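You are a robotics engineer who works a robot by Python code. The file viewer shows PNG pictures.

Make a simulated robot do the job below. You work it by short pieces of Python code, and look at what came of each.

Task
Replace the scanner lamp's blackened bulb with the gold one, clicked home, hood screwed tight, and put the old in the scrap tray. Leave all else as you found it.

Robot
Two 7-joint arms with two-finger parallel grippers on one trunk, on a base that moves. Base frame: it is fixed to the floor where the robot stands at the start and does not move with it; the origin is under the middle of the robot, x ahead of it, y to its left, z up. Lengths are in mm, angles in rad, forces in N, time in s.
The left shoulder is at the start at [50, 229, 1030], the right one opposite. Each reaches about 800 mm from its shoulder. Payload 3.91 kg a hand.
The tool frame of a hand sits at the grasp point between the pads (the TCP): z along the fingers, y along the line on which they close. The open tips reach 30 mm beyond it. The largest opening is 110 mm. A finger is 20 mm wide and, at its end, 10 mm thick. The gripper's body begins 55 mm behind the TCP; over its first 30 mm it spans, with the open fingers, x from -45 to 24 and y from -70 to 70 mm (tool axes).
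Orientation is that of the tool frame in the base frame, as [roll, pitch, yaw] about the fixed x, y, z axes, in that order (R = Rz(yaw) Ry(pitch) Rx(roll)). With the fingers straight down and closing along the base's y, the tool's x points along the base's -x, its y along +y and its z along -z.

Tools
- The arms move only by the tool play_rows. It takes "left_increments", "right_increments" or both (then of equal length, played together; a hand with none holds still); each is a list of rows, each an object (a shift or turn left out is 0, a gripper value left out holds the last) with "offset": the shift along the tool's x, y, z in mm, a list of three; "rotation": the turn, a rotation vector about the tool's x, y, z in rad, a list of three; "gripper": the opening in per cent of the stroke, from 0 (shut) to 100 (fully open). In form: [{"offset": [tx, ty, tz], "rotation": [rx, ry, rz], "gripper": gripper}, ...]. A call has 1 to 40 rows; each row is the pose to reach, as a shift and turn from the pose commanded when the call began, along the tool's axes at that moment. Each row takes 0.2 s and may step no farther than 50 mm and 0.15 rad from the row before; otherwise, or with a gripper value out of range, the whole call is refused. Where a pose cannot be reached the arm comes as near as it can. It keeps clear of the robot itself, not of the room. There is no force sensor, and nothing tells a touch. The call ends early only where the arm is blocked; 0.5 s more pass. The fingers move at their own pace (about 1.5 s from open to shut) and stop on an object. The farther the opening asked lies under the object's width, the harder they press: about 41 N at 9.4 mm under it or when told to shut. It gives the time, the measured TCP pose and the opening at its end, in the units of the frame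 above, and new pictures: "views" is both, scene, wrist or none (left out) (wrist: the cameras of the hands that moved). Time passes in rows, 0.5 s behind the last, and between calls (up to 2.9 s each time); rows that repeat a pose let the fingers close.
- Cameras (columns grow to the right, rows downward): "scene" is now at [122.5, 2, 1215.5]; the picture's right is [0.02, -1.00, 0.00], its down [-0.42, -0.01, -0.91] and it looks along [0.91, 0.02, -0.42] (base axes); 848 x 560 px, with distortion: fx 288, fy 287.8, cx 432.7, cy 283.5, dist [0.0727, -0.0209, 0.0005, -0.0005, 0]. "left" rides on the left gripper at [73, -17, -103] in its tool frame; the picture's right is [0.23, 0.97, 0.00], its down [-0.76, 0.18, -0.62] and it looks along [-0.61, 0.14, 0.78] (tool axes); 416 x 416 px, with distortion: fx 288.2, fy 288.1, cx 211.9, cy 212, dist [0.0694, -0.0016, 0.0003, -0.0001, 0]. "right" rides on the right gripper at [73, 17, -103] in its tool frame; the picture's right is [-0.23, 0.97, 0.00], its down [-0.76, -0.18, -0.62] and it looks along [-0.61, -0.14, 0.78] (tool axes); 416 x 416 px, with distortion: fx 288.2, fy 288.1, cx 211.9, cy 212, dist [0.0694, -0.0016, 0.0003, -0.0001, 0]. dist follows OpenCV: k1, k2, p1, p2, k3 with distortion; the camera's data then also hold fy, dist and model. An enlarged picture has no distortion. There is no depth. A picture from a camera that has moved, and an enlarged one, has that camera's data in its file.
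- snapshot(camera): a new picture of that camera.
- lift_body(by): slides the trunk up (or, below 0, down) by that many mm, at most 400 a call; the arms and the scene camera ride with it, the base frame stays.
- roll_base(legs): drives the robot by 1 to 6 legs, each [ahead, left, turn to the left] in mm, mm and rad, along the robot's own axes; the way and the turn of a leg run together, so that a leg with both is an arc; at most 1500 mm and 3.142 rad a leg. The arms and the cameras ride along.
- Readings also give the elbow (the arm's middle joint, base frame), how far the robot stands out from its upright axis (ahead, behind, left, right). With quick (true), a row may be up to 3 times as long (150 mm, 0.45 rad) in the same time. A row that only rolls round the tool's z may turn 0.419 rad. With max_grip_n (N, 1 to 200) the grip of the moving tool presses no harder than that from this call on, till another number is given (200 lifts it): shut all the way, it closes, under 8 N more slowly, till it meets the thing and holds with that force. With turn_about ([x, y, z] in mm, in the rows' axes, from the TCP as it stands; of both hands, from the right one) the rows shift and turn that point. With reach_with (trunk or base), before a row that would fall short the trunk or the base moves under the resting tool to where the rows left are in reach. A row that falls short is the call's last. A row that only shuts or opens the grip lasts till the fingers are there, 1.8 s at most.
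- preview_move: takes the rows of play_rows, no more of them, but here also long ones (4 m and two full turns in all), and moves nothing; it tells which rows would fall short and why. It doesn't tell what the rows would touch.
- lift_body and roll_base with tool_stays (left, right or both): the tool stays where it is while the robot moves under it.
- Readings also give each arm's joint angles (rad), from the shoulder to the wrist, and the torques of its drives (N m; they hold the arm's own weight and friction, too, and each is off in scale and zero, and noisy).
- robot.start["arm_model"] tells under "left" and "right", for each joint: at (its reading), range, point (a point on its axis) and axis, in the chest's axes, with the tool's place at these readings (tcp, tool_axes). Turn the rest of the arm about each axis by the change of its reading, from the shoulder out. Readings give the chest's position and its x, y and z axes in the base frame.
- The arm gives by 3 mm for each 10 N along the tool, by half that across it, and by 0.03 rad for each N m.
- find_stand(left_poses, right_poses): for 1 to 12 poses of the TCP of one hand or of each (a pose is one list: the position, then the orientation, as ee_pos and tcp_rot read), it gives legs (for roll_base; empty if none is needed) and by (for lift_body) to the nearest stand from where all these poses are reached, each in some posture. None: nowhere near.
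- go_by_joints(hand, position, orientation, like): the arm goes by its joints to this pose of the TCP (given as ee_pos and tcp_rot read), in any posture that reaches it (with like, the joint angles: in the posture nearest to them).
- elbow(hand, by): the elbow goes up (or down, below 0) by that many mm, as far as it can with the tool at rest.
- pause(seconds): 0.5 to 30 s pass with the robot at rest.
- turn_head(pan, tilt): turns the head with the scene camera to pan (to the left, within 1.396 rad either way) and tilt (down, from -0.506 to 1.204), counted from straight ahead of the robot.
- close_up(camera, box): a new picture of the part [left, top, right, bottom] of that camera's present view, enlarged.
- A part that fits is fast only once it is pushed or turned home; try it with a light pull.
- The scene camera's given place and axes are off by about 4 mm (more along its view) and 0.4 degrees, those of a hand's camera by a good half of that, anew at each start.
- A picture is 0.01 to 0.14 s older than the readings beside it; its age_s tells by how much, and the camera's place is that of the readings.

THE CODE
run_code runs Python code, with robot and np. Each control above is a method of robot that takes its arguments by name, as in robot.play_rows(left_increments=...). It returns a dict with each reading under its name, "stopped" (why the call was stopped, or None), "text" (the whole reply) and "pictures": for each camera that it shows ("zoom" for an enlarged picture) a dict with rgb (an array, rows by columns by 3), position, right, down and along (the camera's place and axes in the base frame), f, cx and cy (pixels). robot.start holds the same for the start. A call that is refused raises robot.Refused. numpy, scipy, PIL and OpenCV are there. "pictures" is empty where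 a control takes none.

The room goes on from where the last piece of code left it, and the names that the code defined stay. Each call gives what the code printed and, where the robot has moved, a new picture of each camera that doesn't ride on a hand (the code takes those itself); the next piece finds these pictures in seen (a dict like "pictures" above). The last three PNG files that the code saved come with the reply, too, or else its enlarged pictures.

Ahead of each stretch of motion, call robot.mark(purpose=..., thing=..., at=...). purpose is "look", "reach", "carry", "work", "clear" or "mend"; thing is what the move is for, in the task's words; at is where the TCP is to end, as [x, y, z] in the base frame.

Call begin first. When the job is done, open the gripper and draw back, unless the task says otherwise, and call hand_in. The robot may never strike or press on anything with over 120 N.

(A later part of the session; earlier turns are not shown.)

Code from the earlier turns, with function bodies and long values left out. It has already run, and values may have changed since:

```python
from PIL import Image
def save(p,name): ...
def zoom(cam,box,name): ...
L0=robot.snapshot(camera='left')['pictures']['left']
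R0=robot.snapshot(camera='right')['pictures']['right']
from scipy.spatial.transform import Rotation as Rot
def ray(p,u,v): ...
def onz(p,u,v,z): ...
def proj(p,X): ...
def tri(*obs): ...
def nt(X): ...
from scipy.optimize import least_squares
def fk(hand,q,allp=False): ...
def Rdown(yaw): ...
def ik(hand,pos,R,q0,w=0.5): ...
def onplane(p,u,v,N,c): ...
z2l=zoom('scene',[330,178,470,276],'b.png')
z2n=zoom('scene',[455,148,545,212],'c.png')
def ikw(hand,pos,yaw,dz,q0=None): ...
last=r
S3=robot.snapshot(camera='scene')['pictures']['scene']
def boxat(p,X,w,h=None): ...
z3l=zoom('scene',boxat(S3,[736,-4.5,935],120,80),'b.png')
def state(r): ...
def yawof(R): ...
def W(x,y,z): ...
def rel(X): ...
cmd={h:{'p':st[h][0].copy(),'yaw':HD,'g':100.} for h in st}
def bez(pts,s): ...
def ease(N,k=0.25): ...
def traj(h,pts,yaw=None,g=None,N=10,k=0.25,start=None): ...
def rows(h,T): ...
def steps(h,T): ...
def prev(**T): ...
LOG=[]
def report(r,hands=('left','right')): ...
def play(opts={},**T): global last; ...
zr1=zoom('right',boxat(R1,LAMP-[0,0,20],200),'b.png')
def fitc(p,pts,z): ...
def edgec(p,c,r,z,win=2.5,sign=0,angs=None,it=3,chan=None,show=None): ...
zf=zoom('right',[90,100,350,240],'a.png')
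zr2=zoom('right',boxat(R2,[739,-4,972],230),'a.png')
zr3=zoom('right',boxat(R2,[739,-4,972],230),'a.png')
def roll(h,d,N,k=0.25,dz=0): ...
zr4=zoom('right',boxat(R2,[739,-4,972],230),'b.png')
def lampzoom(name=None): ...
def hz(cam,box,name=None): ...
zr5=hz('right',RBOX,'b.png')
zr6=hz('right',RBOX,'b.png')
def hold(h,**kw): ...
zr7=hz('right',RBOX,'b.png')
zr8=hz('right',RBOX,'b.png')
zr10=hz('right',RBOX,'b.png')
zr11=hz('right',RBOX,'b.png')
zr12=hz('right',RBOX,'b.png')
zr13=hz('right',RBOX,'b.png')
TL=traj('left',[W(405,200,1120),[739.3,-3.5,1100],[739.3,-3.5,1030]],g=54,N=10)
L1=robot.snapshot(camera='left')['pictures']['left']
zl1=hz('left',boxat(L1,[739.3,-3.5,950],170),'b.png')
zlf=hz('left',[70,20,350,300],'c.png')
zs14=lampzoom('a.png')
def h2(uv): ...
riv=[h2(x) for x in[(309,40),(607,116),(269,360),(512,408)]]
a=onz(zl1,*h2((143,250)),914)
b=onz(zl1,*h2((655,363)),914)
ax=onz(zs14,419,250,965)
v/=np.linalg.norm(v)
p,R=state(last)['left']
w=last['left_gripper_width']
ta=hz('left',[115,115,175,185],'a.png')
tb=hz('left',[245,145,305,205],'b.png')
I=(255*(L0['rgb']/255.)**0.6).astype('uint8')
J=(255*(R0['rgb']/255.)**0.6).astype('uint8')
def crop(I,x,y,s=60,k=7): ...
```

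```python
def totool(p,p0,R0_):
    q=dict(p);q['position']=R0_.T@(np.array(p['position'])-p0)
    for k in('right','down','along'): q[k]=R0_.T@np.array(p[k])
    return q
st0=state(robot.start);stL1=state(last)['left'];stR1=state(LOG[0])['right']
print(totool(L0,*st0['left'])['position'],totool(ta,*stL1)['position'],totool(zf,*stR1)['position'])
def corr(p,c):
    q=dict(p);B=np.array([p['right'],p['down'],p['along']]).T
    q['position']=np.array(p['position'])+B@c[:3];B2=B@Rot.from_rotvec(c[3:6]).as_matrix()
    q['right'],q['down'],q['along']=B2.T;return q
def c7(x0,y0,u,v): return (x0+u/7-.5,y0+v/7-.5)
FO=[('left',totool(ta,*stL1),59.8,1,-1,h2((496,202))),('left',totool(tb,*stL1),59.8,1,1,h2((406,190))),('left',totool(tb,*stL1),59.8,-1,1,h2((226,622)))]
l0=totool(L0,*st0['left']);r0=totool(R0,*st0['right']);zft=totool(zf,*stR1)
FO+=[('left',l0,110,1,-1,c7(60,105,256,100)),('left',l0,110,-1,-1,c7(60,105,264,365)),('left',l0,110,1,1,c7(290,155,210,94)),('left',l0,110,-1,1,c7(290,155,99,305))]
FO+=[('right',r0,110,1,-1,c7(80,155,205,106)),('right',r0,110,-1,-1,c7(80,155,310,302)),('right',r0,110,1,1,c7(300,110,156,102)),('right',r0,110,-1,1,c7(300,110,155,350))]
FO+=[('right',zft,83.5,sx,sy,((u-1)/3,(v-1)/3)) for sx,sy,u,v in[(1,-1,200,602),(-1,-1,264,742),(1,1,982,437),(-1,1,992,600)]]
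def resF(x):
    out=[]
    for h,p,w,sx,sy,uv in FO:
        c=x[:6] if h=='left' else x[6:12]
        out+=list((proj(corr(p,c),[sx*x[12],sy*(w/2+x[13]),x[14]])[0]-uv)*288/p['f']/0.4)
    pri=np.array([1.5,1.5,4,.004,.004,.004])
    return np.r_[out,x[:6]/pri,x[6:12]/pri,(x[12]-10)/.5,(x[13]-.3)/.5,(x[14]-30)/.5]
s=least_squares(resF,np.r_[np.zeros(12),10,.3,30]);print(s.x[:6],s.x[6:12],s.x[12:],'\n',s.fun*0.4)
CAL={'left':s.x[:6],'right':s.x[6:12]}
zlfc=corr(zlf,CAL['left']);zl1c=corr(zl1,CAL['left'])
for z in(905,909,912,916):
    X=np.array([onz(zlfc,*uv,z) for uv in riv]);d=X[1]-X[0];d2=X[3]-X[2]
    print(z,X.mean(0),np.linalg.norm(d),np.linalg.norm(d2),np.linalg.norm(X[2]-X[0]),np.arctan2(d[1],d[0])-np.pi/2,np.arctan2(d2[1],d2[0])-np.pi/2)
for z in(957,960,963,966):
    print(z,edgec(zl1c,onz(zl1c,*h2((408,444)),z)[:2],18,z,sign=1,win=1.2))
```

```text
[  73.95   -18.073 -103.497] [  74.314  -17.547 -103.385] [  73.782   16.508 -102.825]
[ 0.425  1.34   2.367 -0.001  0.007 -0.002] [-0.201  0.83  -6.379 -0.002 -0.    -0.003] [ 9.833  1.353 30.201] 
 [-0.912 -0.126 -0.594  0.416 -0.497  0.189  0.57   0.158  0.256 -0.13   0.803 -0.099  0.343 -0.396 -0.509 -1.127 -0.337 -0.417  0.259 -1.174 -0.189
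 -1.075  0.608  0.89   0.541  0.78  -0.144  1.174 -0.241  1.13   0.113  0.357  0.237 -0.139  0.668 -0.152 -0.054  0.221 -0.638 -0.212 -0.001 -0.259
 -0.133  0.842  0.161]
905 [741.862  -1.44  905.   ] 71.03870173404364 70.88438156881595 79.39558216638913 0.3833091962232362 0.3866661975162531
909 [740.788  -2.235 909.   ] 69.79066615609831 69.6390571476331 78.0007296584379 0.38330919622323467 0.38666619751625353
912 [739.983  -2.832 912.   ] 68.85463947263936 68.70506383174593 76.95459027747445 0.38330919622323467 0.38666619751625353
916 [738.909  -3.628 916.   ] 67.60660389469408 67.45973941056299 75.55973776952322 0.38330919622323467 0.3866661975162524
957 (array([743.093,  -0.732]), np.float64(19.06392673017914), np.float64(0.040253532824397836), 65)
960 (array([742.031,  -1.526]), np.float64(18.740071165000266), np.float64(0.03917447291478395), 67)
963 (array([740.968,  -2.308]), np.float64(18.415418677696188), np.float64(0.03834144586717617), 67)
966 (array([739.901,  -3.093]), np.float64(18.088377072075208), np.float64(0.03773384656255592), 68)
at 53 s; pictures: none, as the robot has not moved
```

```python
VO=[('right',zr3,[h2(x) for x in[(541,8),(501,85),(719,157),(145,294)]]),
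('right',zr4,[h2(x) for x in[(626,97),(558,141),(120,157)]]),
('right',zr5,[h2(x) for x in[(230,71),(294,122),(135,259),(717,189)]]),
('right',zr6,[h2(x) for x in[(274,23),(323,93),(122,190)]]),
('right',zr7,[h2(x) for x in[(475,73),(708,111)]]),
('right',zr8,[h2(x) for x in[(420,59),(172,16),(666,14)]]),
('right',zr10,[h2(x) for x in[(284,13),(329,85),(124,172)]]),
('right',zr12,[h2(x) for x in[(432,50),(671,19)]]),
('right',zr1,[(260,59),(243,94),(155,19),(339,127),(87,194)]),
('right',zr2,[(354,79),(72,148),(265,7),(248,45)]),
('left',zlf,riv+[h2(x) for x in[(263,213),(315,223),(577,282)]]),
('scene',z3l,[(260,420),(543,453),(592,213),(276,296),(594,332),(541,326)]),
('scene',z2l,[(260,427),(552,457),(603,252),(280,323),(604,354),(551,349)])]
def model(m):
    cx_,cy_,hd,a,b,zr,r1,r2,zm=m;u=np.array([np.cos(hd),np.sin(hd),0]);v=np.array([-np.sin(hd),np.cos(hd),0]);c=np.array([cx_,cy_,0])
    return np.array([c+i*b*u+j*a*v+[0,0,zr] for i in(-1,1) for j in(-1,1)]+[c+j*r*v+[0,0,zm] for j in(-1,1) for r in(r1,r2)])
m0=np.array([739.5,-3.5,.38,34,38,916,26,38,914])
def assoc(VO): 
    return [[int(np.argmin(np.linalg.norm(proj(p,model(m0))-uv,axis=1))) for uv in o] for h,p,o in VO]
def BA(VO):
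    AS=assoc(VO)
    def res(x):
        rf=resF(x[:15]);rf[-2]*=0.25;out=[rf];M=model(x[15:24]);cs=x[24:30]
        for i,((h,p,o),a) in enumerate(zip(VO,AS)):
            c={'left':x[:6],'right':x[6:12],'scene':cs}[h];nz=x[30+6*i:36+6*i]
            out.append(((proj(corr(corr(p,c),nz),M[a])-o)/0.7).ravel());out.append(nz/[.6,.6,.6,.0025,.0025,.0025])
        out.append(cs/[3,3,7,.007,.007,.007]);return np.concatenate(out)
    s=least_squares(res,np.r_[np.zeros(12),10,.3,30,m0,np.zeros(6+6*len(VO))],x_scale='jac')
    sd=np.sqrt(np.diag(np.linalg.inv(s.jac.T@s.jac)))
    x=s.x;print('left',x[:6],sd[:3],'\nright',x[6:12],sd[6:9],'\nfinger',x[12:15],'\nlamp',x[15:24],sd[15:24],'\nscene',x[24:30],'rms',np.sqrt(np.mean(s.fun**2)),np.abs(s.fun).max())
    return x
x=BA(VO);CAL={'left':x[:6],'right':x[6:12],'scene':x[24:30]}
zl1c=corr(zl1,CAL['left']);zlfc=corr(zlf,CAL['left'])
print(np.array([onz(zlfc,*uv,x[20]) for uv in riv]).mean(0))
for z in(960,963,966,969):
    print(z,edgec(zl1c,onz(zl1c,*h2((408,444)),z)[:2],18,z,sign=1,win=1.2))
```

```text
left [ 0.657  1.399  2.096 -0.001  0.005 -0.001] [0.528 0.581 0.791] 
right [-0.293  0.743 -6.559 -0.003  0.    -0.003] [0.509 0.583 0.782] 
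finger [ 9.849  1.414 30.165] 
lamp [739.796  -3.781   0.379  34.197  38.275 913.975  27.353  40.185 913.139] [0.245 0.246 0.002 0.171 0.193 0.818 0.151 0.203 0.827] 
scene [ 3.204  2.592 -0.008 -0.002 -0.004 -0.003] rms 0.8320478927293864 2.9937525959313205
[739.475  -3.297 913.975]
960 (array([742.05 ,  -1.542]), np.float64(18.768943485589535), np.float64(0.03944125101568915), 67)
963 (array([740.977,  -2.325]), np.float64(18.43875321656684), np.float64(0.04022043812211354), 68)
966 (array([739.921,  -3.105]), np.float64(18.11464587635245), np.float64(0.03745622425191575), 65)
969 (array([738.852,  -3.888]), np.float64(17.78488314211167), np.float64(0.039807360245907406), 67)
at 53 s; pictures: none, as the robot has not moved
```

```python
T=traj('left',[[737.8,-2.0,1015],[737.8,-2.0,985.5]],yaw=0.383,g=46,N=4)
r=play(left=T)
L2=robot.snapshot(camera='left')['pictures']['left']
LBOX=[95,40,335,280]
zl2=hz('left',LBOX,'b.png');zs15=lampzoom('a.png')
zl2c=corr(zl2,CAL['left'])
for z in(963,966,969):
    print(z,edgec(zl1c,onz(zl1c,*h2((408,444)),z)[:2],18,z,sign=1,win=1.2),edgec(zl2c,[739.6+(966-z)*.55,-3.2+(966-z)*.35],18,z,sign=1,win=1.5,show='c.png'))
```

```text
left pos [739.8  -3.5 985.7] err [ 2.  -1.5  0.2] yawcmd 0.383 err -0.003 tilt [-0.002  0.002] w 50.8 
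   q [1.984, 0.513, -2.011, 1.894, -1.286, 1.257, -1.878] tq [13.64, -0.82, 6.16, -1.75, 0.09, 0.09, 0.04]
stopped: None chest [388.4, -245.6, 1160.3] clock 54.1
{"left joints allow a turn about the tool's z of": [1.047, -5.236]}
963 (array([740.977,  -2.325]), np.float64(18.43875321656684), np.float64(0.04022043812211354), 68) (array([741.279,  -0.885]), np.float64(18.494390449487057), np.float64(0.05188620720593897), 61)
966 (array([739.921,  -3.105]), np.float64(18.11464587635245), np.float64(0.03745622425191575), 65) (array([739.797,  -1.907]), np.float64(18.05242609674058), np.float64(0.05147778586261039), 61)
969 (array([738.852,  -3.888]), np.float64(17.78488314211167), np.float64(0.039807360245907406), 67) (array([739.491,  -2.893]), np.float64(18.457089182536762), np.float64(0.30247390679233016), 59)
at 54 s; pictures: scene, b.png, a.png, c.png
```

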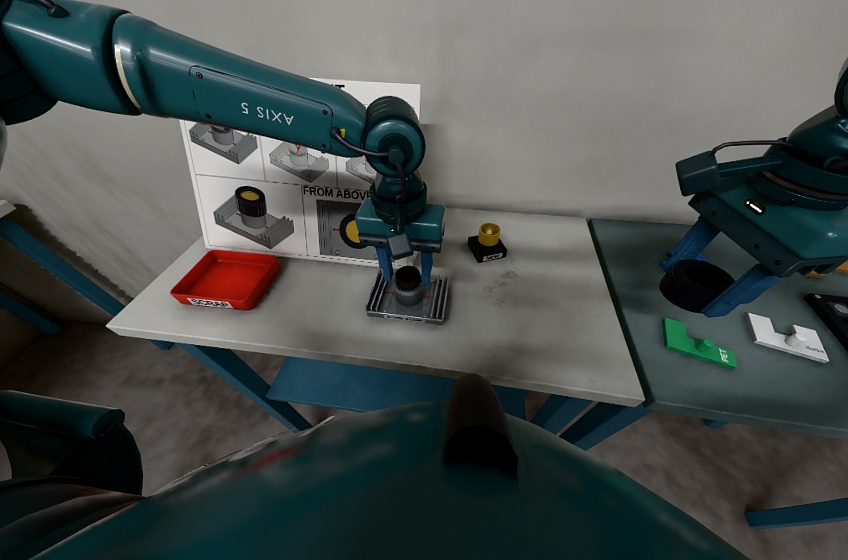

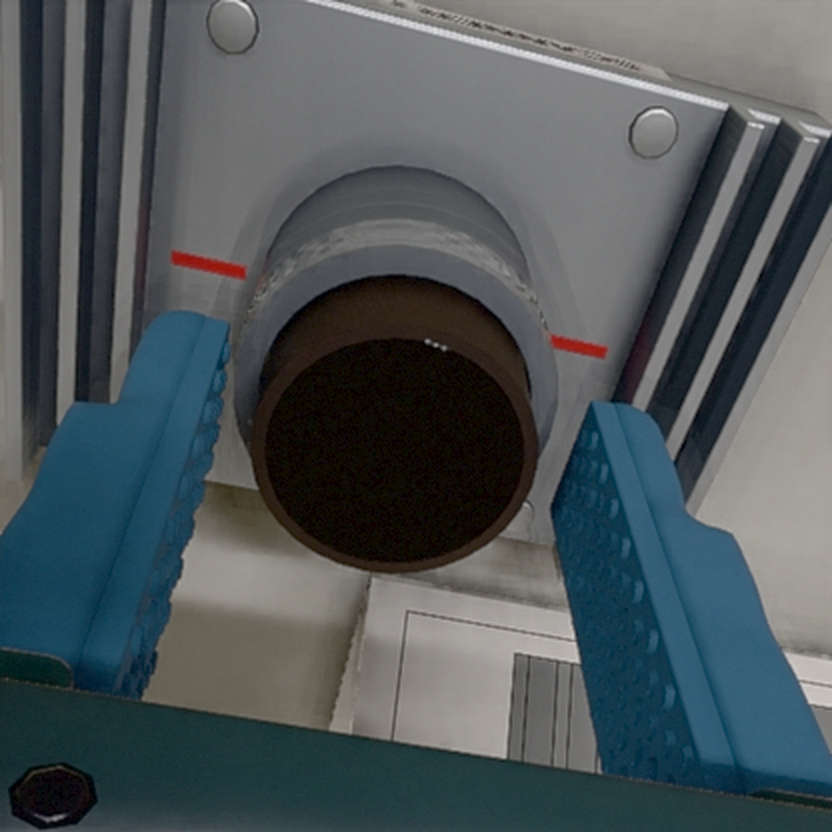

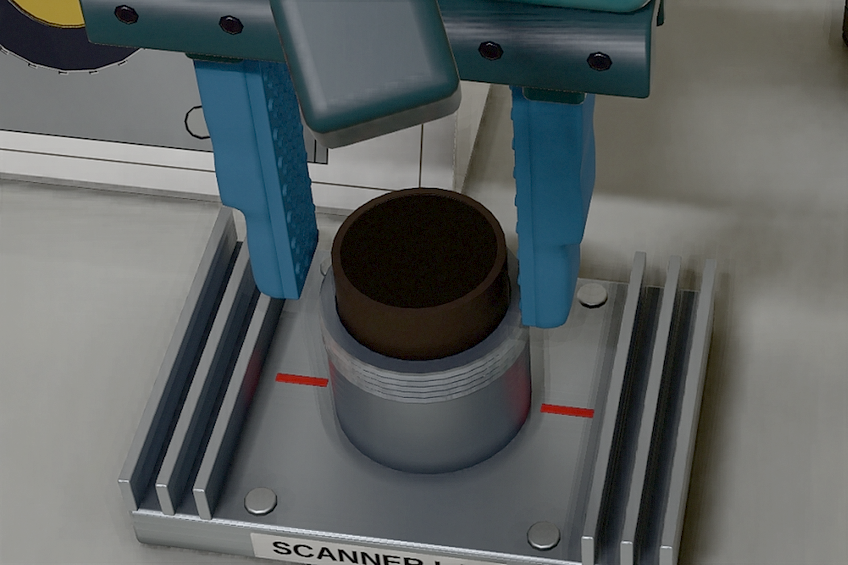

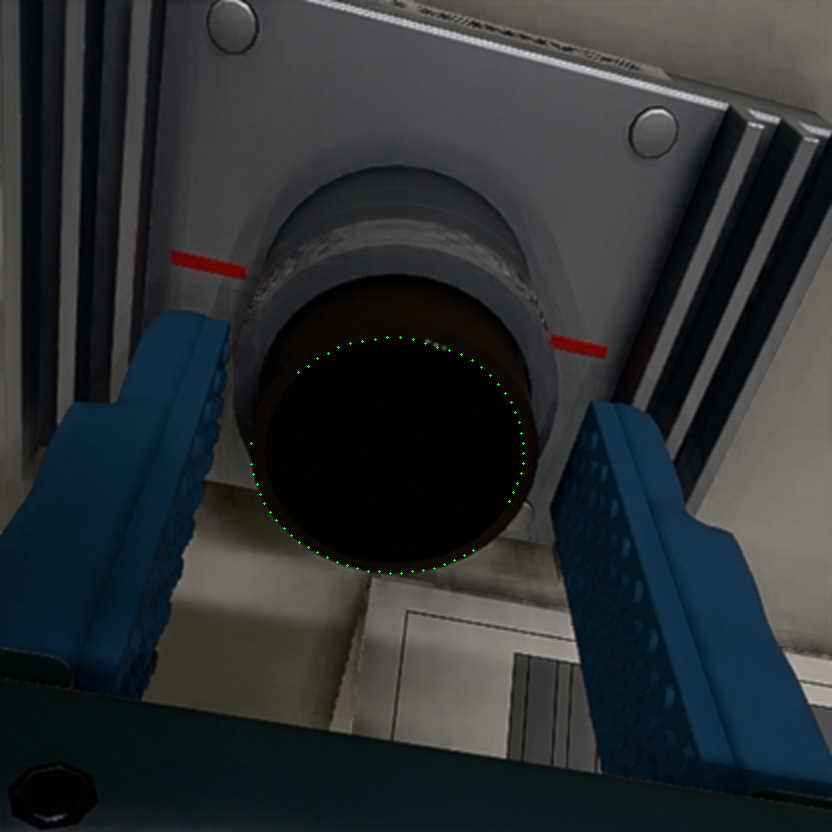

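```python
p=np.array([737.8,-0.9,985.0])
r=play({'max_grip_n':28},left=[hold('left',p=p,g=42),hold('left',p=p,g=0)])
REF=dict(r=r,cmd=hold('left'))
zl3=hz('left',LBOX,'b.png');zs16=lampzoom('a.png')
def bulbtool(p,r,R0_=18.12,guess=(0,0,19.5),show=None,chan=None,sign=1,win=1.0):
    pt=totool(corr(p,CAL['left']),*state(r)['left']);c=np.array(guess[:2],float);z=guess[2]
    for _ in range(4):
        c,rr,s,nn=edgec(pt,c,R0_,z,sign=sign,win=win,show=show,chan=chan)
        o=pt['position'];k=R0_/rr;X=o+(np.r_[c,z]-o)*k;c=X[:2];z=X[2]
    return X,s,nn
print(bulbtool(zl2,LOG[-2],guess=(-0.6,1.4,20)),bulbtool(zl3,r,guess=(-0.6,0.3,19.5),show='c.png'))
```

```text
left pos [739.8  -4.  985.9] err [ 2.  -3.1  0.9] yawcmd 0.383 err -0.004 tilt [-0.001 -0.004] w 38.7 
   q [1.983, 0.517, -2.009, 1.897, -1.288, 1.253, -1.878] tq [13.31, 0.69, 4.88, -1.64, -0.09, 0.94, 0.03]
stopped: None chest [388.7, -246.0, 1160.2] clock 55.2
{"left joints allow a turn about the tool's z of": [1.047, -5.236]}
(array([-0.881,  1.482, 20.216]), np.float64(0.056114180232590564), 62) (array([-1.242,  0.33 , 19.577]), np.float64(0.06876045680511202), 60)
at 55 s; pictures: scene, b.png, a.png, c.png
```

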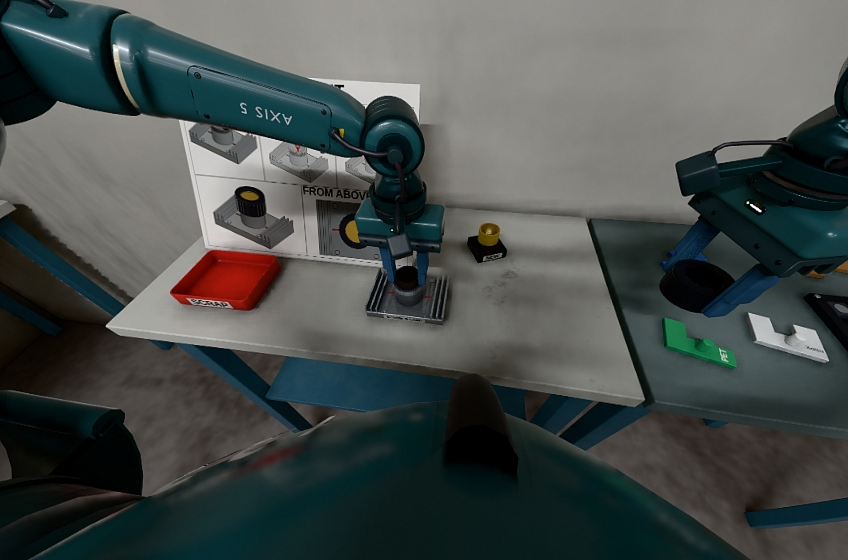

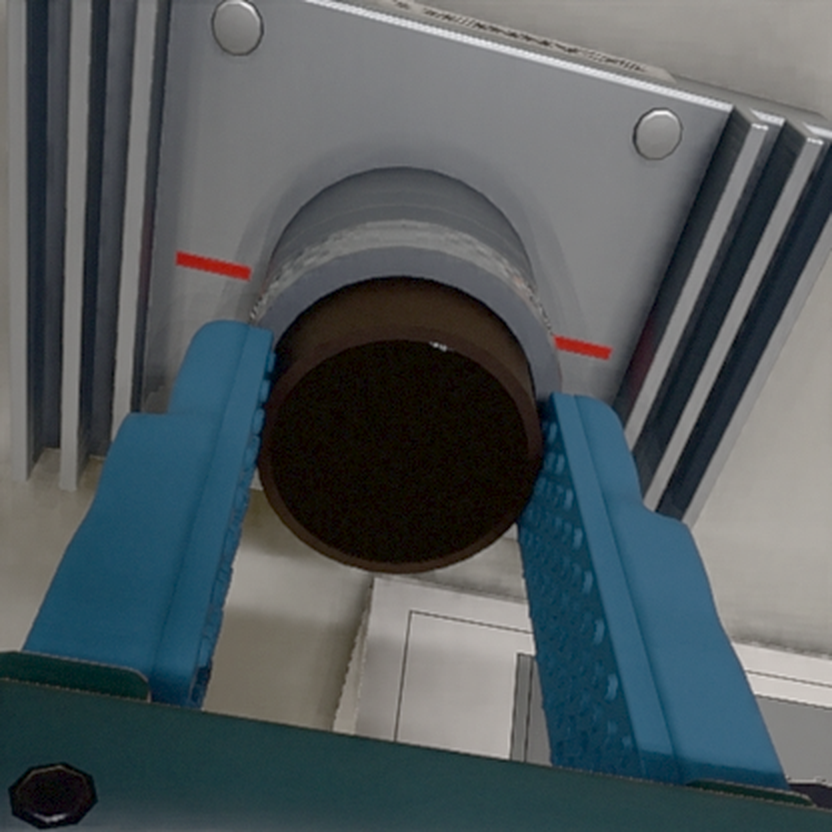

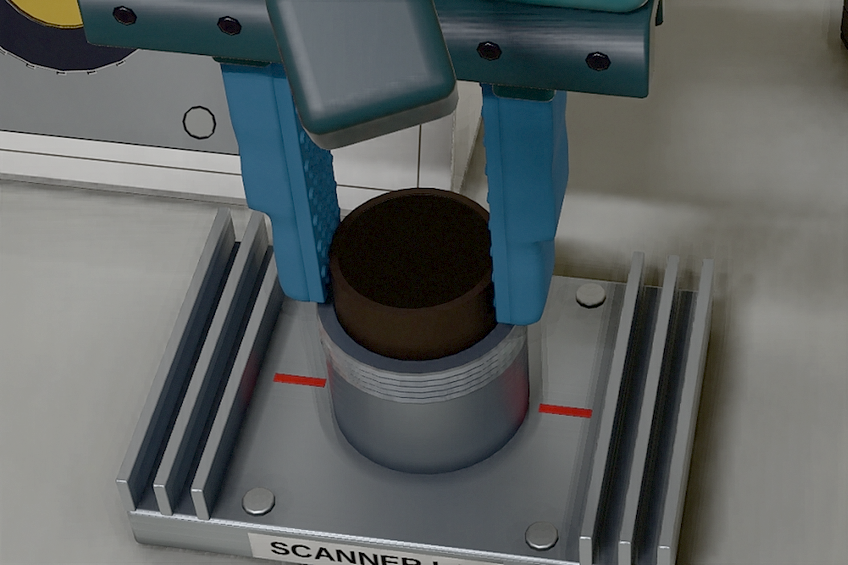

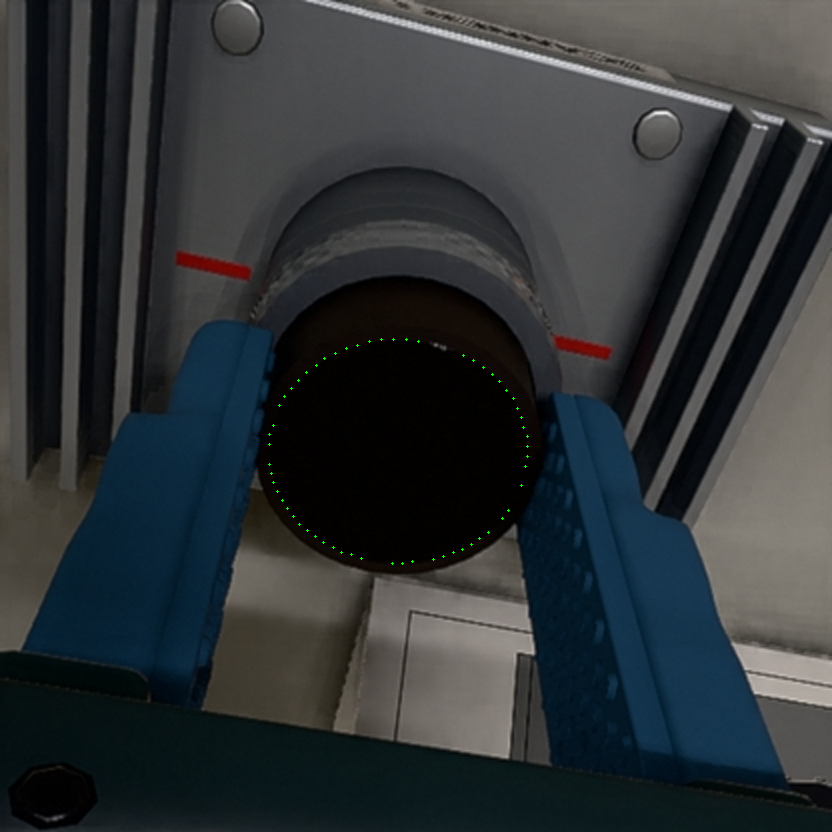

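```python
for p,s_ in[(L0,st0['left']),(zl1,stL1),(zlf,stL1),(ta,stL1),(L1,stL1),(zl2,state(LOG[-2])['left']),(zl3,state(LOG[-1])['left'])]:
    q=totool(p,*s_);print(q['position'],q['right'],q['along'])
for p,i in[(zr1,0),(zr2,1),(zr3,2),(zr4,3),(zr5,4),(zr6,5)]:
    q=totool(p,*state(LOG[i])['right']);print(q['position'],q['right'],q['along'])
```

```text
[  73.95   -18.073 -103.497] [ 0.225  0.974 -0.001] [-0.608  0.141  0.781]
[  74.314  -17.547 -103.385] [0.228 0.974 0.001] [-0.608  0.142  0.781]
[  74.314  -17.547 -103.385] [0.228 0.974 0.001] [-0.608  0.142  0.781]
[  74.314  -17.547 -103.385] [0.228 0.974 0.001] [-0.608  0.142  0.781]
[  74.314  -17.547 -103.385] [0.228 0.974 0.001] [-0.608  0.142  0.781]
[  73.309  -15.639 -103.468] [ 0.227  0.974 -0.001] [-0.605  0.141  0.784]
[  73.543  -17.802 -103.79 ] [ 0.226  0.974 -0.003] [-0.608  0.144  0.781]
[  73.782   16.508 -102.825] [-0.227  0.974  0.001] [-0.606 -0.142  0.783]
[  72.813   16.677 -103.553] [-0.227  0.974 -0.002] [-0.608 -0.14   0.781]
[  74.729   15.729 -103.748] [-0.225  0.974 -0.   ] [-0.604 -0.14   0.784]
[  74.115   15.615 -103.199] [-0.226  0.974 -0.003] [-0.607 -0.139  0.782]
[  72.029   16.527 -102.36 ] [-0.227  0.974 -0.001] [-0.606 -0.14   0.783]
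[  73.691   17.593 -102.599] [-0.227  0.974 -0.   ] [-0.608 -0.141  0.782]
at 55 s; pictures: none, as the robot has not moved
```

```python
def mount(h):
    s=1 if h=='left' else -1
    al=np.array([-0.607,0.141*s,0.782]);al/=np.linalg.norm(al);ri=np.array([0.2265*s,0.974,0]);ri-=al*(ri@al);ri/=np.linalg.norm(ri)
    return dict(position=np.array([73.4,-16.8*s,-103.2]),right=ri,down=np.cross(al,ri),along=al)
def fixed(p,h): q=dict(p);q.update(mount(h));return q
FO=[(h,fixed(p,h),w,sx,sy,uv) for h,p,w,sx,sy,uv in FO]
x=BA(VO);CAL={'left':x[:6],'right':x[6:12],'scene':x[24:30]};LM=x[15:24]
def tc(p,h='left'): return corr(fixed(p,h),CAL[h])
def circtool(p,R0_,guess,h='left',show=None,chan=None,sign=1,win=1.0,angs=None):
    pt=tc(p,h);c=np.array(guess[:2],float);z=guess[2]
    for _ in range(4):
        c,rr,s,nn=edgec(pt,c,R0_,z,sign=sign,win=win,show=show,chan=chan,angs=angs)
        o=pt['position'];k=R0_/rr;X=o+(np.r_[c,z]-o)*k;c=X[:2];z=X[2]
    return X,round(s,3),nn
print('before',circtool(zl2,18.12,(-.8,.3,20)),'gripped',circtool(zl3,18.12,(-1.2,1,20)))
print('hood in right hand',circtool(zr13,18.2,(0,0,7),h='right',sign=0,win=2.5),circtool(zr3,18.2,(1,0,5),h='right',win=2.5))
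```

```text
left [ 0.294  0.876  2.207 -0.002  0.002 -0.001] [0.525 0.578 0.788] 
right [-0.759  0.88  -4.819 -0.001  0.    -0.002] [0.505 0.581 0.78 ] 
finger [ 9.784  1.107 30.105] 
lamp [739.791  -3.753   0.379  33.918  37.965 914.223  27.134  39.86  913.423] [0.244 0.245 0.002 0.171 0.192 0.816 0.15  0.202 0.825] 
scene [ 2.809  2.248  3.437 -0.002 -0.004 -0.002] rms 0.6020641768488866 2.896873417949166
before (array([ 1.615, -1.069, 14.255]), np.float64(0.355), 67) gripped (array([ 1.471, -0.948, 14.477]), np.float64(0.249), 60)
hood in right hand (array([-2.508, -0.633, 12.656]), np.float64(0.386), 70) (array([2.277, 0.403, 4.151]), np.float64(0.066), 63)
at 55 s; pictures: none, as the robot has not moved
```

```python
def ct(p,R0_,uv,z,h='left',**k):
    g=onz(tc(p,h),*h2(uv),z);return circtool(p,R0_,g,h=h,**k)
print('before',ct(zl2,18.12,(395,452),20),'gripped',ct(zl3,18.12,(400,452),20))
print('hood',ct(zr12,18.2,(419,413),4,h='right',sign=1),ct(zr3,18.2,(419,408),4,h='right'),ct(zr11,18.2,(419,408),4,h='right'))
robot.mark(purpose='work',thing='blackened bulb',at=[739.8,-3.5,1040])
T=[hold('left',p=np.array([738.0,-2.3,z])) for z in(987,990,993,997,1002,1010,1022,1036,1045)]
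r=play(left=T)
zl4=hz('left',LBOX,'b.png');zs17=zoom('scene',boxat(S3,[738,-4.5,985],120,80),'a.png')
Image.fromarray((255*(zs17['rgb']/255.)**0.6).astype('uint8')).save('a.png')
```

```text
before (array([-0.97 , -0.561, 20.613]), np.float64(0.052), 61) gripped (array([-1.121,  0.092, 20.769]), np.float64(0.068), 60)
hood (array([1.853, 0.066, 3.424]), np.float64(0.085), 59) (array([2.282, 0.405, 4.149]), np.float64(0.068), 64) (array([2.259, 0.304, 3.703]), np.float64(0.106), 65)
left pos [ 738.6   -2.6 1045.7] err [ 0.6 -0.3  0.7] yawcmd 0.383 err -0.001 tilt [-0.002 -0.   ] w 38.7 
   q [2.087, 0.527, -1.941, 1.866, -1.164, 1.367, -1.922] tq [12.89, -0.58, 5.81, -2.49, 0.03, 0.02, 0.02]
stopped: None chest [388.5, -245.9, 1159.3] clock 57.5
{"left joints allow a turn about the tool's z of": [1.047, -5.236]}
at 57 s; pictures: scene, b.png, a.png
```

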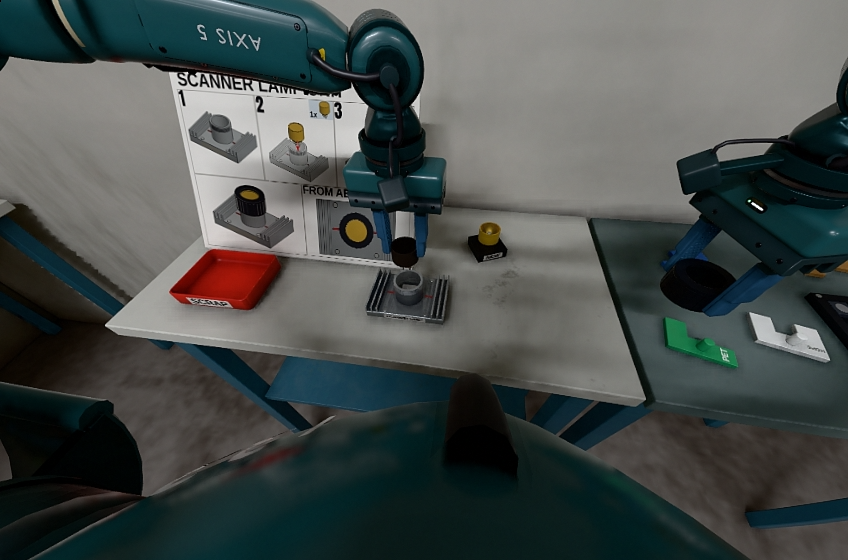

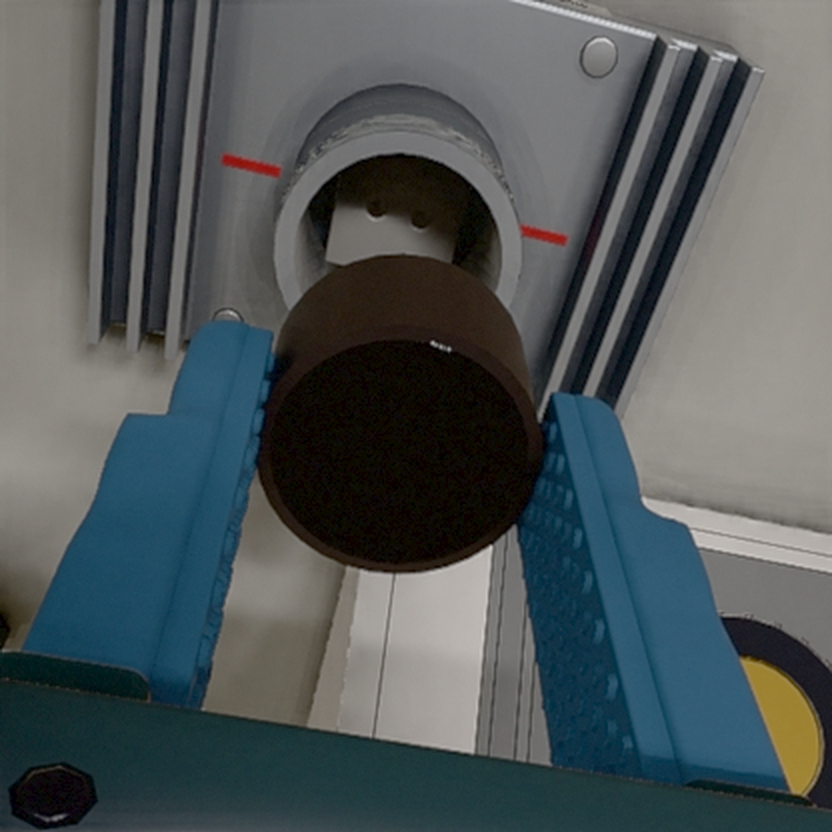

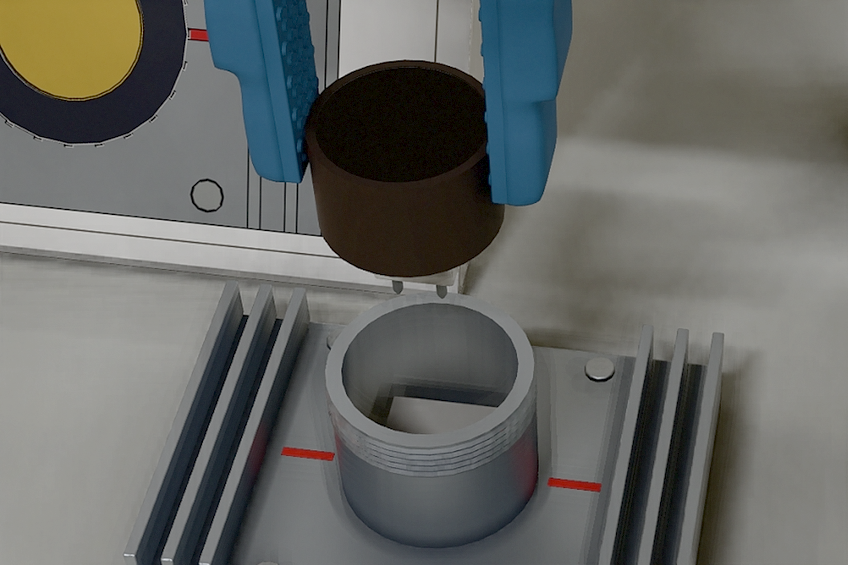

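```python
REF2=dict(r=r,cmd=hold('left'))
SOCKBOX=[165,55,255,145]
zsock=hz('left',SOCKBOX,'b.png')
PINBOX=[375,233,441,277]
def sz(box,name):
    p=robot.close_up(camera='scene',box=box)['pictures']['zoom'];Image.fromarray((255*(p['rgb']/255.)**0.6).astype('uint8')).save(name);return p
zpin=sz(PINBOX,'a.png')
S4=robot.snapshot(camera='scene')['pictures']['scene']
znew=sz(boxat(S4,[924,-70,935],72,48),'c.png')
print(ct(zl4,18.12,(400,452),20))
```

```text
(array([-1.073,  0.082, 20.678]), np.float64(0.058), 61)
at 57 s; pictures: b.png, a.png, c.png
```

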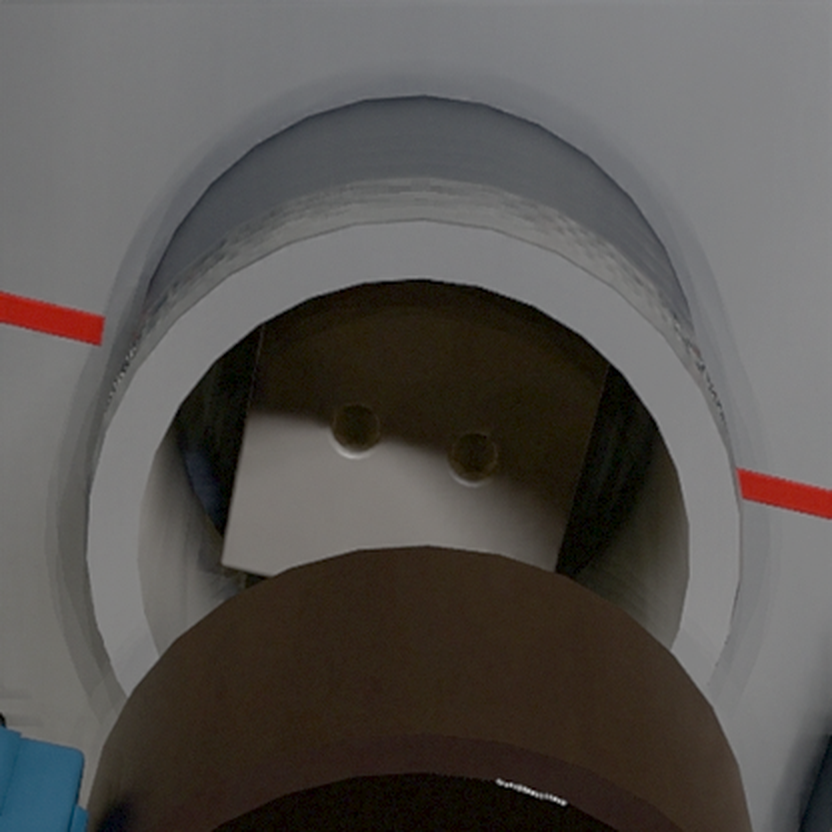

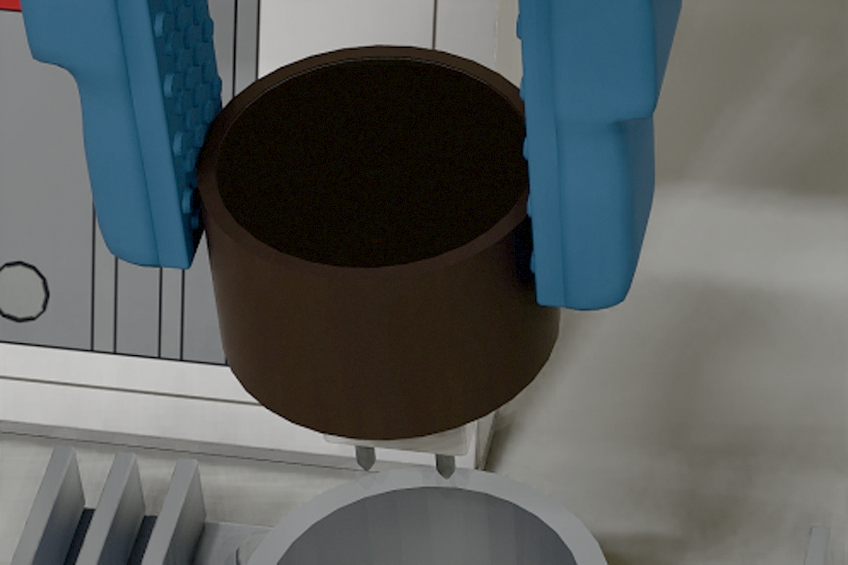

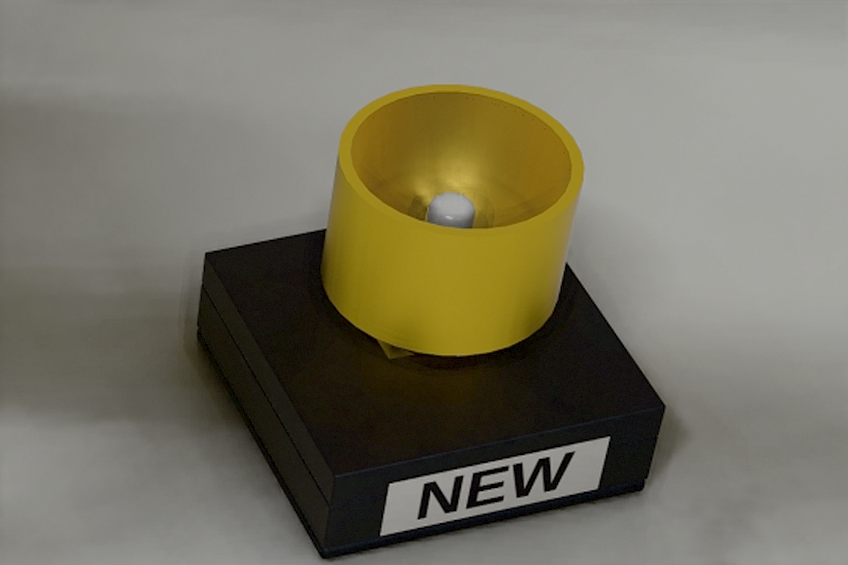

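```python
def sc(p): return corr(p,CAL['scene'])
u=np.array([np.cos(.379),np.sin(.379),0]);v=np.array([-u[1],u[0],0])
top=edgec(sc(zpin),onz(sc(zpin),372,162,1025)[:2],18.1,1025,sign=1,win=1.0);print('top',top)
cpl=np.r_[top[0],0]@u
pa=onplane(sc(zpin),367,471,u,cpl);pb=onplane(sc(zpin),447,479,u,cpl);print('pins',pa,pb,np.linalg.norm(pa-pb))
ztray=sz([160,240,292,328],'a.png')
for z in(955,958,961,964): print(z,edgec(sc(znew),onz(sc(znew),461,160,z)[:2],18.1,z,sign=1,win=1.2,chan=lambda im:im[...,1]),edgec(sc(z2n),onz(sc(z2n),444,126,z)[:2],18.1,z,sign=1,win=1.2,chan=lambda im:im[...,1]))
X=[onz(sc(znew),*uv,920) for uv in[(205,253),(335,477),(665,405)]];print(X,(X[0]+X[2])/2,np.arctan2(*(X[1]-X[2])[[1,0]])-np.pi/2,np.arctan2(*(X[0]-X[1])[[1,0]]))
print('table z', onplane(sc(z3l),138,461,u,np.array([739.8,-3.75,0])@u-43.5))
```

```text
top (array([740.537,  -2.482]), np.float64(17.745902819754743), np.float64(0.09355015879827974), 59)
pins [738.751   2.004 973.764] [742.478  -7.355 973.847] 10.07438530293176
955 (array([928.105, -69.387]), np.float64(17.94957591874349), np.float64(0.04286926042797969), 67) (array([928.025, -69.099]), np.float64(17.97214873583503), np.float64(0.06875701748909424), 60)
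958 (array([924.303, -70.498]), np.float64(17.794652118710623), np.float64(0.042761177361432395), 66) (array([922.017, -70.859]), np.float64(17.727805524819345), np.float64(0.0679031925228755), 60)
961 (array([920.507, -71.598]), np.float64(17.642597059148073), np.float64(0.03906779537272212), 66) (array([916.013, -72.614]), np.float64(17.478980421833903), np.float64(0.06744106557947127), 61)
964 (array([916.705, -72.707]), np.float64(17.485832040370443), np.float64(0.042402560638712276), 66) (array([910.003, -74.375]), np.float64(17.234589453817932), np.float64(0.06676424148530676), 61)
[array([925.376, -27.976, 920.   ]), array([884.34 , -71.028, 920.   ]), array([ 928.081, -111.763,  920.   ])] [926.728 -69.869 920.   ] 0.8209667461267491 0.8093708271830915
table z [675.548  40.014 899.133]
at 57 s; pictures: a.png
```

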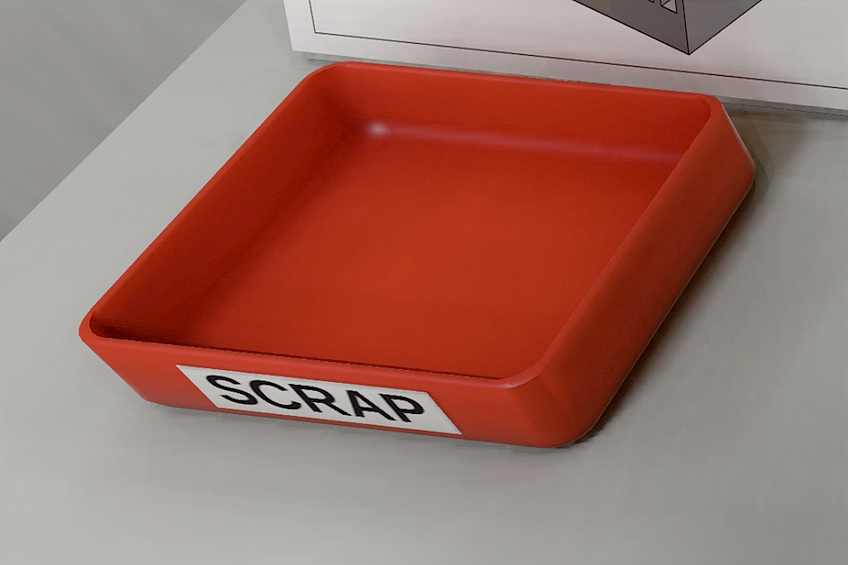

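```python
X=np.array([onz(sc(ztray),*uv,930) for uv in[(65,337),(533,388),(727,95),(325,60)]]);print(X,X.mean(0),rel(X.mean(0)))
print(onz(sc(ztray),575,447,900))
tr=X.mean(0)
goal=np.array([tr[0],tr[1],976.5])
T=traj('left',[[738+(tr[0]-738)*.6,-2+(tr[1]+2)*.6,1050],[tr[0],tr[1],1060],goal],yaw=0.55,N=12,k=0.3)
print(np.array([rel(w['p']) for w in T]));prev(left=T)
robot.mark(purpose='carry',thing='blackened bulb to the scrap tray',at=[float(x) for x in goal])
r=play(left=T)
zt1=sz([160,215,310,315],'a.png');hz('left',[40,0,380,340],'b.png');
```

```text
[[538.511 327.736 930.   ]
 [587.974 208.756 930.   ]
 [686.581 252.75  930.   ]
 [637.657 367.616 930.   ]] [612.681 289.215 930.   ] [403.78  416.754 930.   ]
[588.718 214.628 900.   ]
[[ 414.202  110.46  1045.291]
 [ 413.484  131.705 1045.89 ]
 [ 412.413  163.364 1046.792]
 [ 411.142  200.859 1047.717]
 [ 409.869  238.363 1048.204]
 [ 408.594  275.865 1047.798]
 [ 407.318  313.308 1045.717]
 [ 406.052  350.414 1040.41 ]
 [ 404.843  385.767 1028.257]
 [ 404.048  408.952 1007.226]
 [ 403.807  415.976  987.304]
 [ 403.78   416.754  976.5  ]]
{'left': (np.float64(37.528231359072265), np.float64(0.017765957446808534))}
every row is in reach
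left pos [612.8 287.  976.9] err [ 0.119 -2.215  0.4  ] yawcmd 0.550 err -0.002 tilt [0.002 0.002] w 38.7 
   q [2.093, 1.363, -2.142, 1.854, -1.491, 1.484, -2.506] tq [9.33, -4.67, 6.64, -0.72, 0.06, 0.08, 0.01]
stopped: None chest [388.2, -245.3, 1159.5] clock 60.4
{"left joints allow a turn about the tool's z of": [0.349, -5.411]}
at 60 s; pictures: scene, a.png, b.png
```

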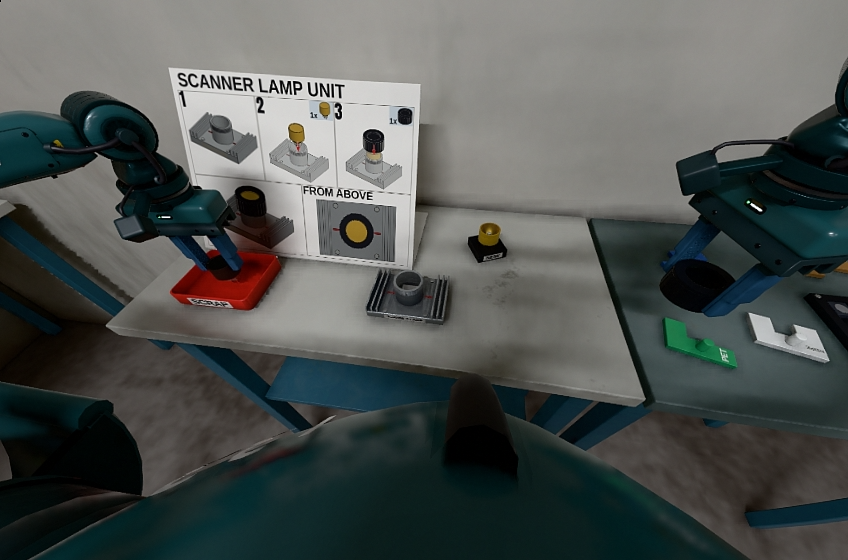

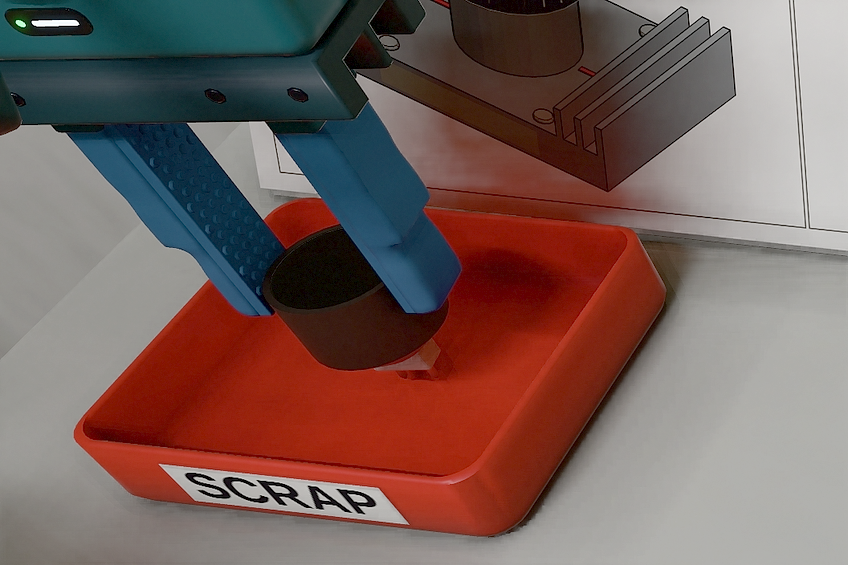

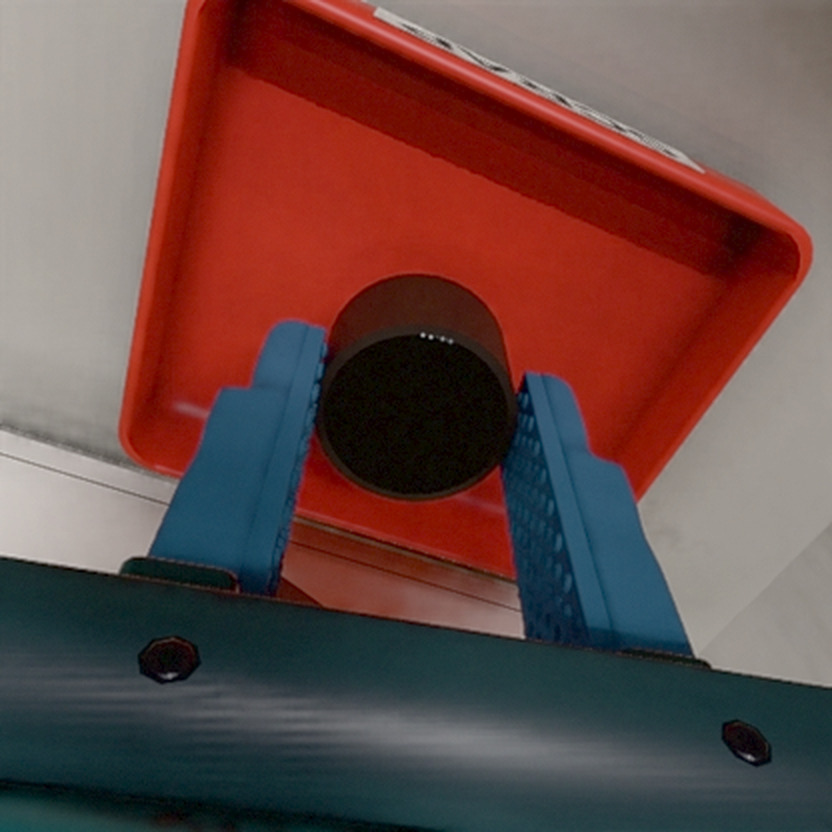

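```python
bp=onz(sc(S4),413,268,900);print('board BR',rel(bp),'TR',rel(onplane(sc(S4),420,83,v,bp@v)))
NEW=np.array([927.5,-69.5,955.5]);print(rel(NEW))
robot.mark(purpose='clear',thing='blackened bulb in the scrap tray',at=[612.7,289,1000])
p=cmd['left']['p']-[0,0,1.5]
r=play(left=[hold('left',p=p),hold('left',p=p,g=56)])
zt2=sz([160,215,310,315],'a.png')
hov=np.array([NEW[0]-2.0,NEW[1]+0.3,1022])
T=traj('left',[W(404,417,1075),W(400,200,1060),W(400,-40,1060),W(540,-35,1060),hov],yaw=0.812,g=54,N=18,k=0.25)
print(np.array([rel(w['p']) for w in T]));prev(left=T)
```

```text
board BR [492.792 107.369 900.   ] TR [ 627.959  108.315 1165.985]
[566.681 -31.856 955.5  ]
left pos [614.3 288.  974.8] err [ 1.619 -1.215 -0.2  ] yawcmd 0.550 err -0.002 tilt [0.002 0.002] w 61.6 
   q [2.087, 1.36, -2.142, 1.85, -1.492, 1.478, -2.508] tq [8.86, -4.6, 6.41, -0.65, -0.01, 0.04, 0.02]
stopped: None chest [388.3, -245.3, 1159.5] clock 61.2
{"left joints allow a turn about the tool's z of": [0.349, -5.411]}
[[ 403.785  415.862  984.888]
 [ 403.715  408.984 1001.822]
 [ 403.568  389.629 1020.161]
 [ 403.669  357.577 1034.788]
 [ 404.419  320.724 1044.189]
 [ 406.011  283.159 1050.116]
 [ 408.624  245.378 1053.962]
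 [ 412.481  207.587 1056.413]
 [ 417.87   169.931 1057.845]
 [ 425.19   132.582 1058.46 ]
 [ 435.001   95.811 1058.341]
 [ 448.126   60.104 1057.447]
 [ 465.76    26.466 1055.548]
 [ 489.475   -2.984 1052.03 ]
 [ 517.791  -22.946 1046.048]
 [ 542.139  -30.623 1038.073]
 [ 558.107  -31.55  1029.135]
 [ 564.927  -30.849 1022.   ]]
{'left': (np.float64(38.06680079939394), np.float64(0.017756024096385548))}
every row is in reach
at 62 s; pictures: scene, a.png
```

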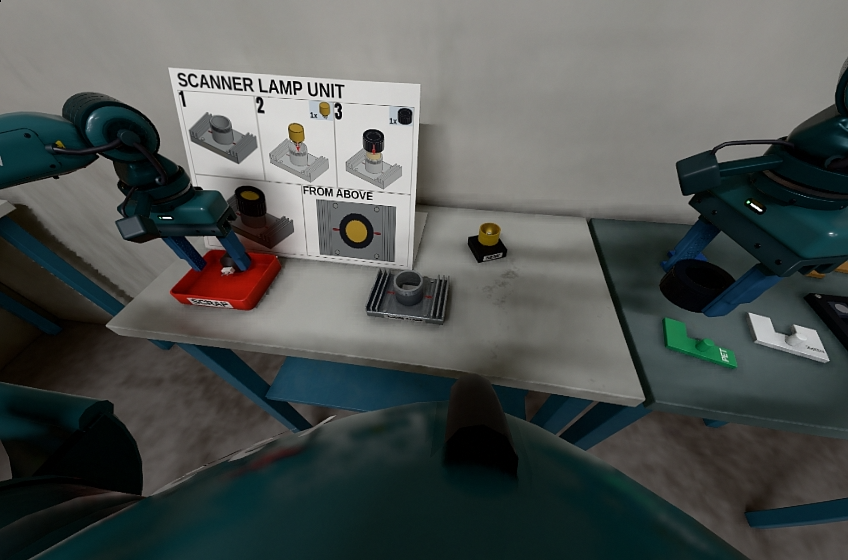

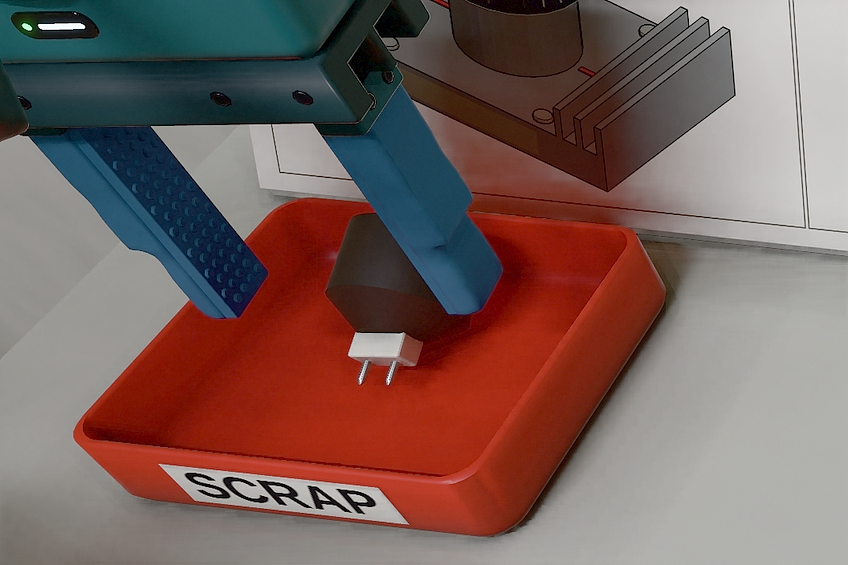

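```python
robot.mark(purpose='reach',thing='gold bulb',at=[927.5,-69.5,976])
r=play(left=T)
zl5=hz('left',[130,20,290,180],'b.png')
zn2=sz(boxat(S4,[924,-70,965],105,70),'a.png')
rN1=r
```

```text
left pos [ 924.4  -69.8 1022.4] err [-1.1 -0.6  0.4] yawcmd 0.812 err 0.003 tilt [ 0.    -0.002] w 59.2 
   q [1.808, -0.094, -1.888, 0.798, -1.162, 1.499, -1.859] tq [17.64, 1.66, 4.25, -2.04, -0.02, -0.07, 0.07]
stopped: None chest [388.2, -245.3, 1159.1] clock 65.9
{"left joints allow a turn about the tool's z of": [1.047, -5.061]}
at 66 s; pictures: scene, b.png, a.png
```

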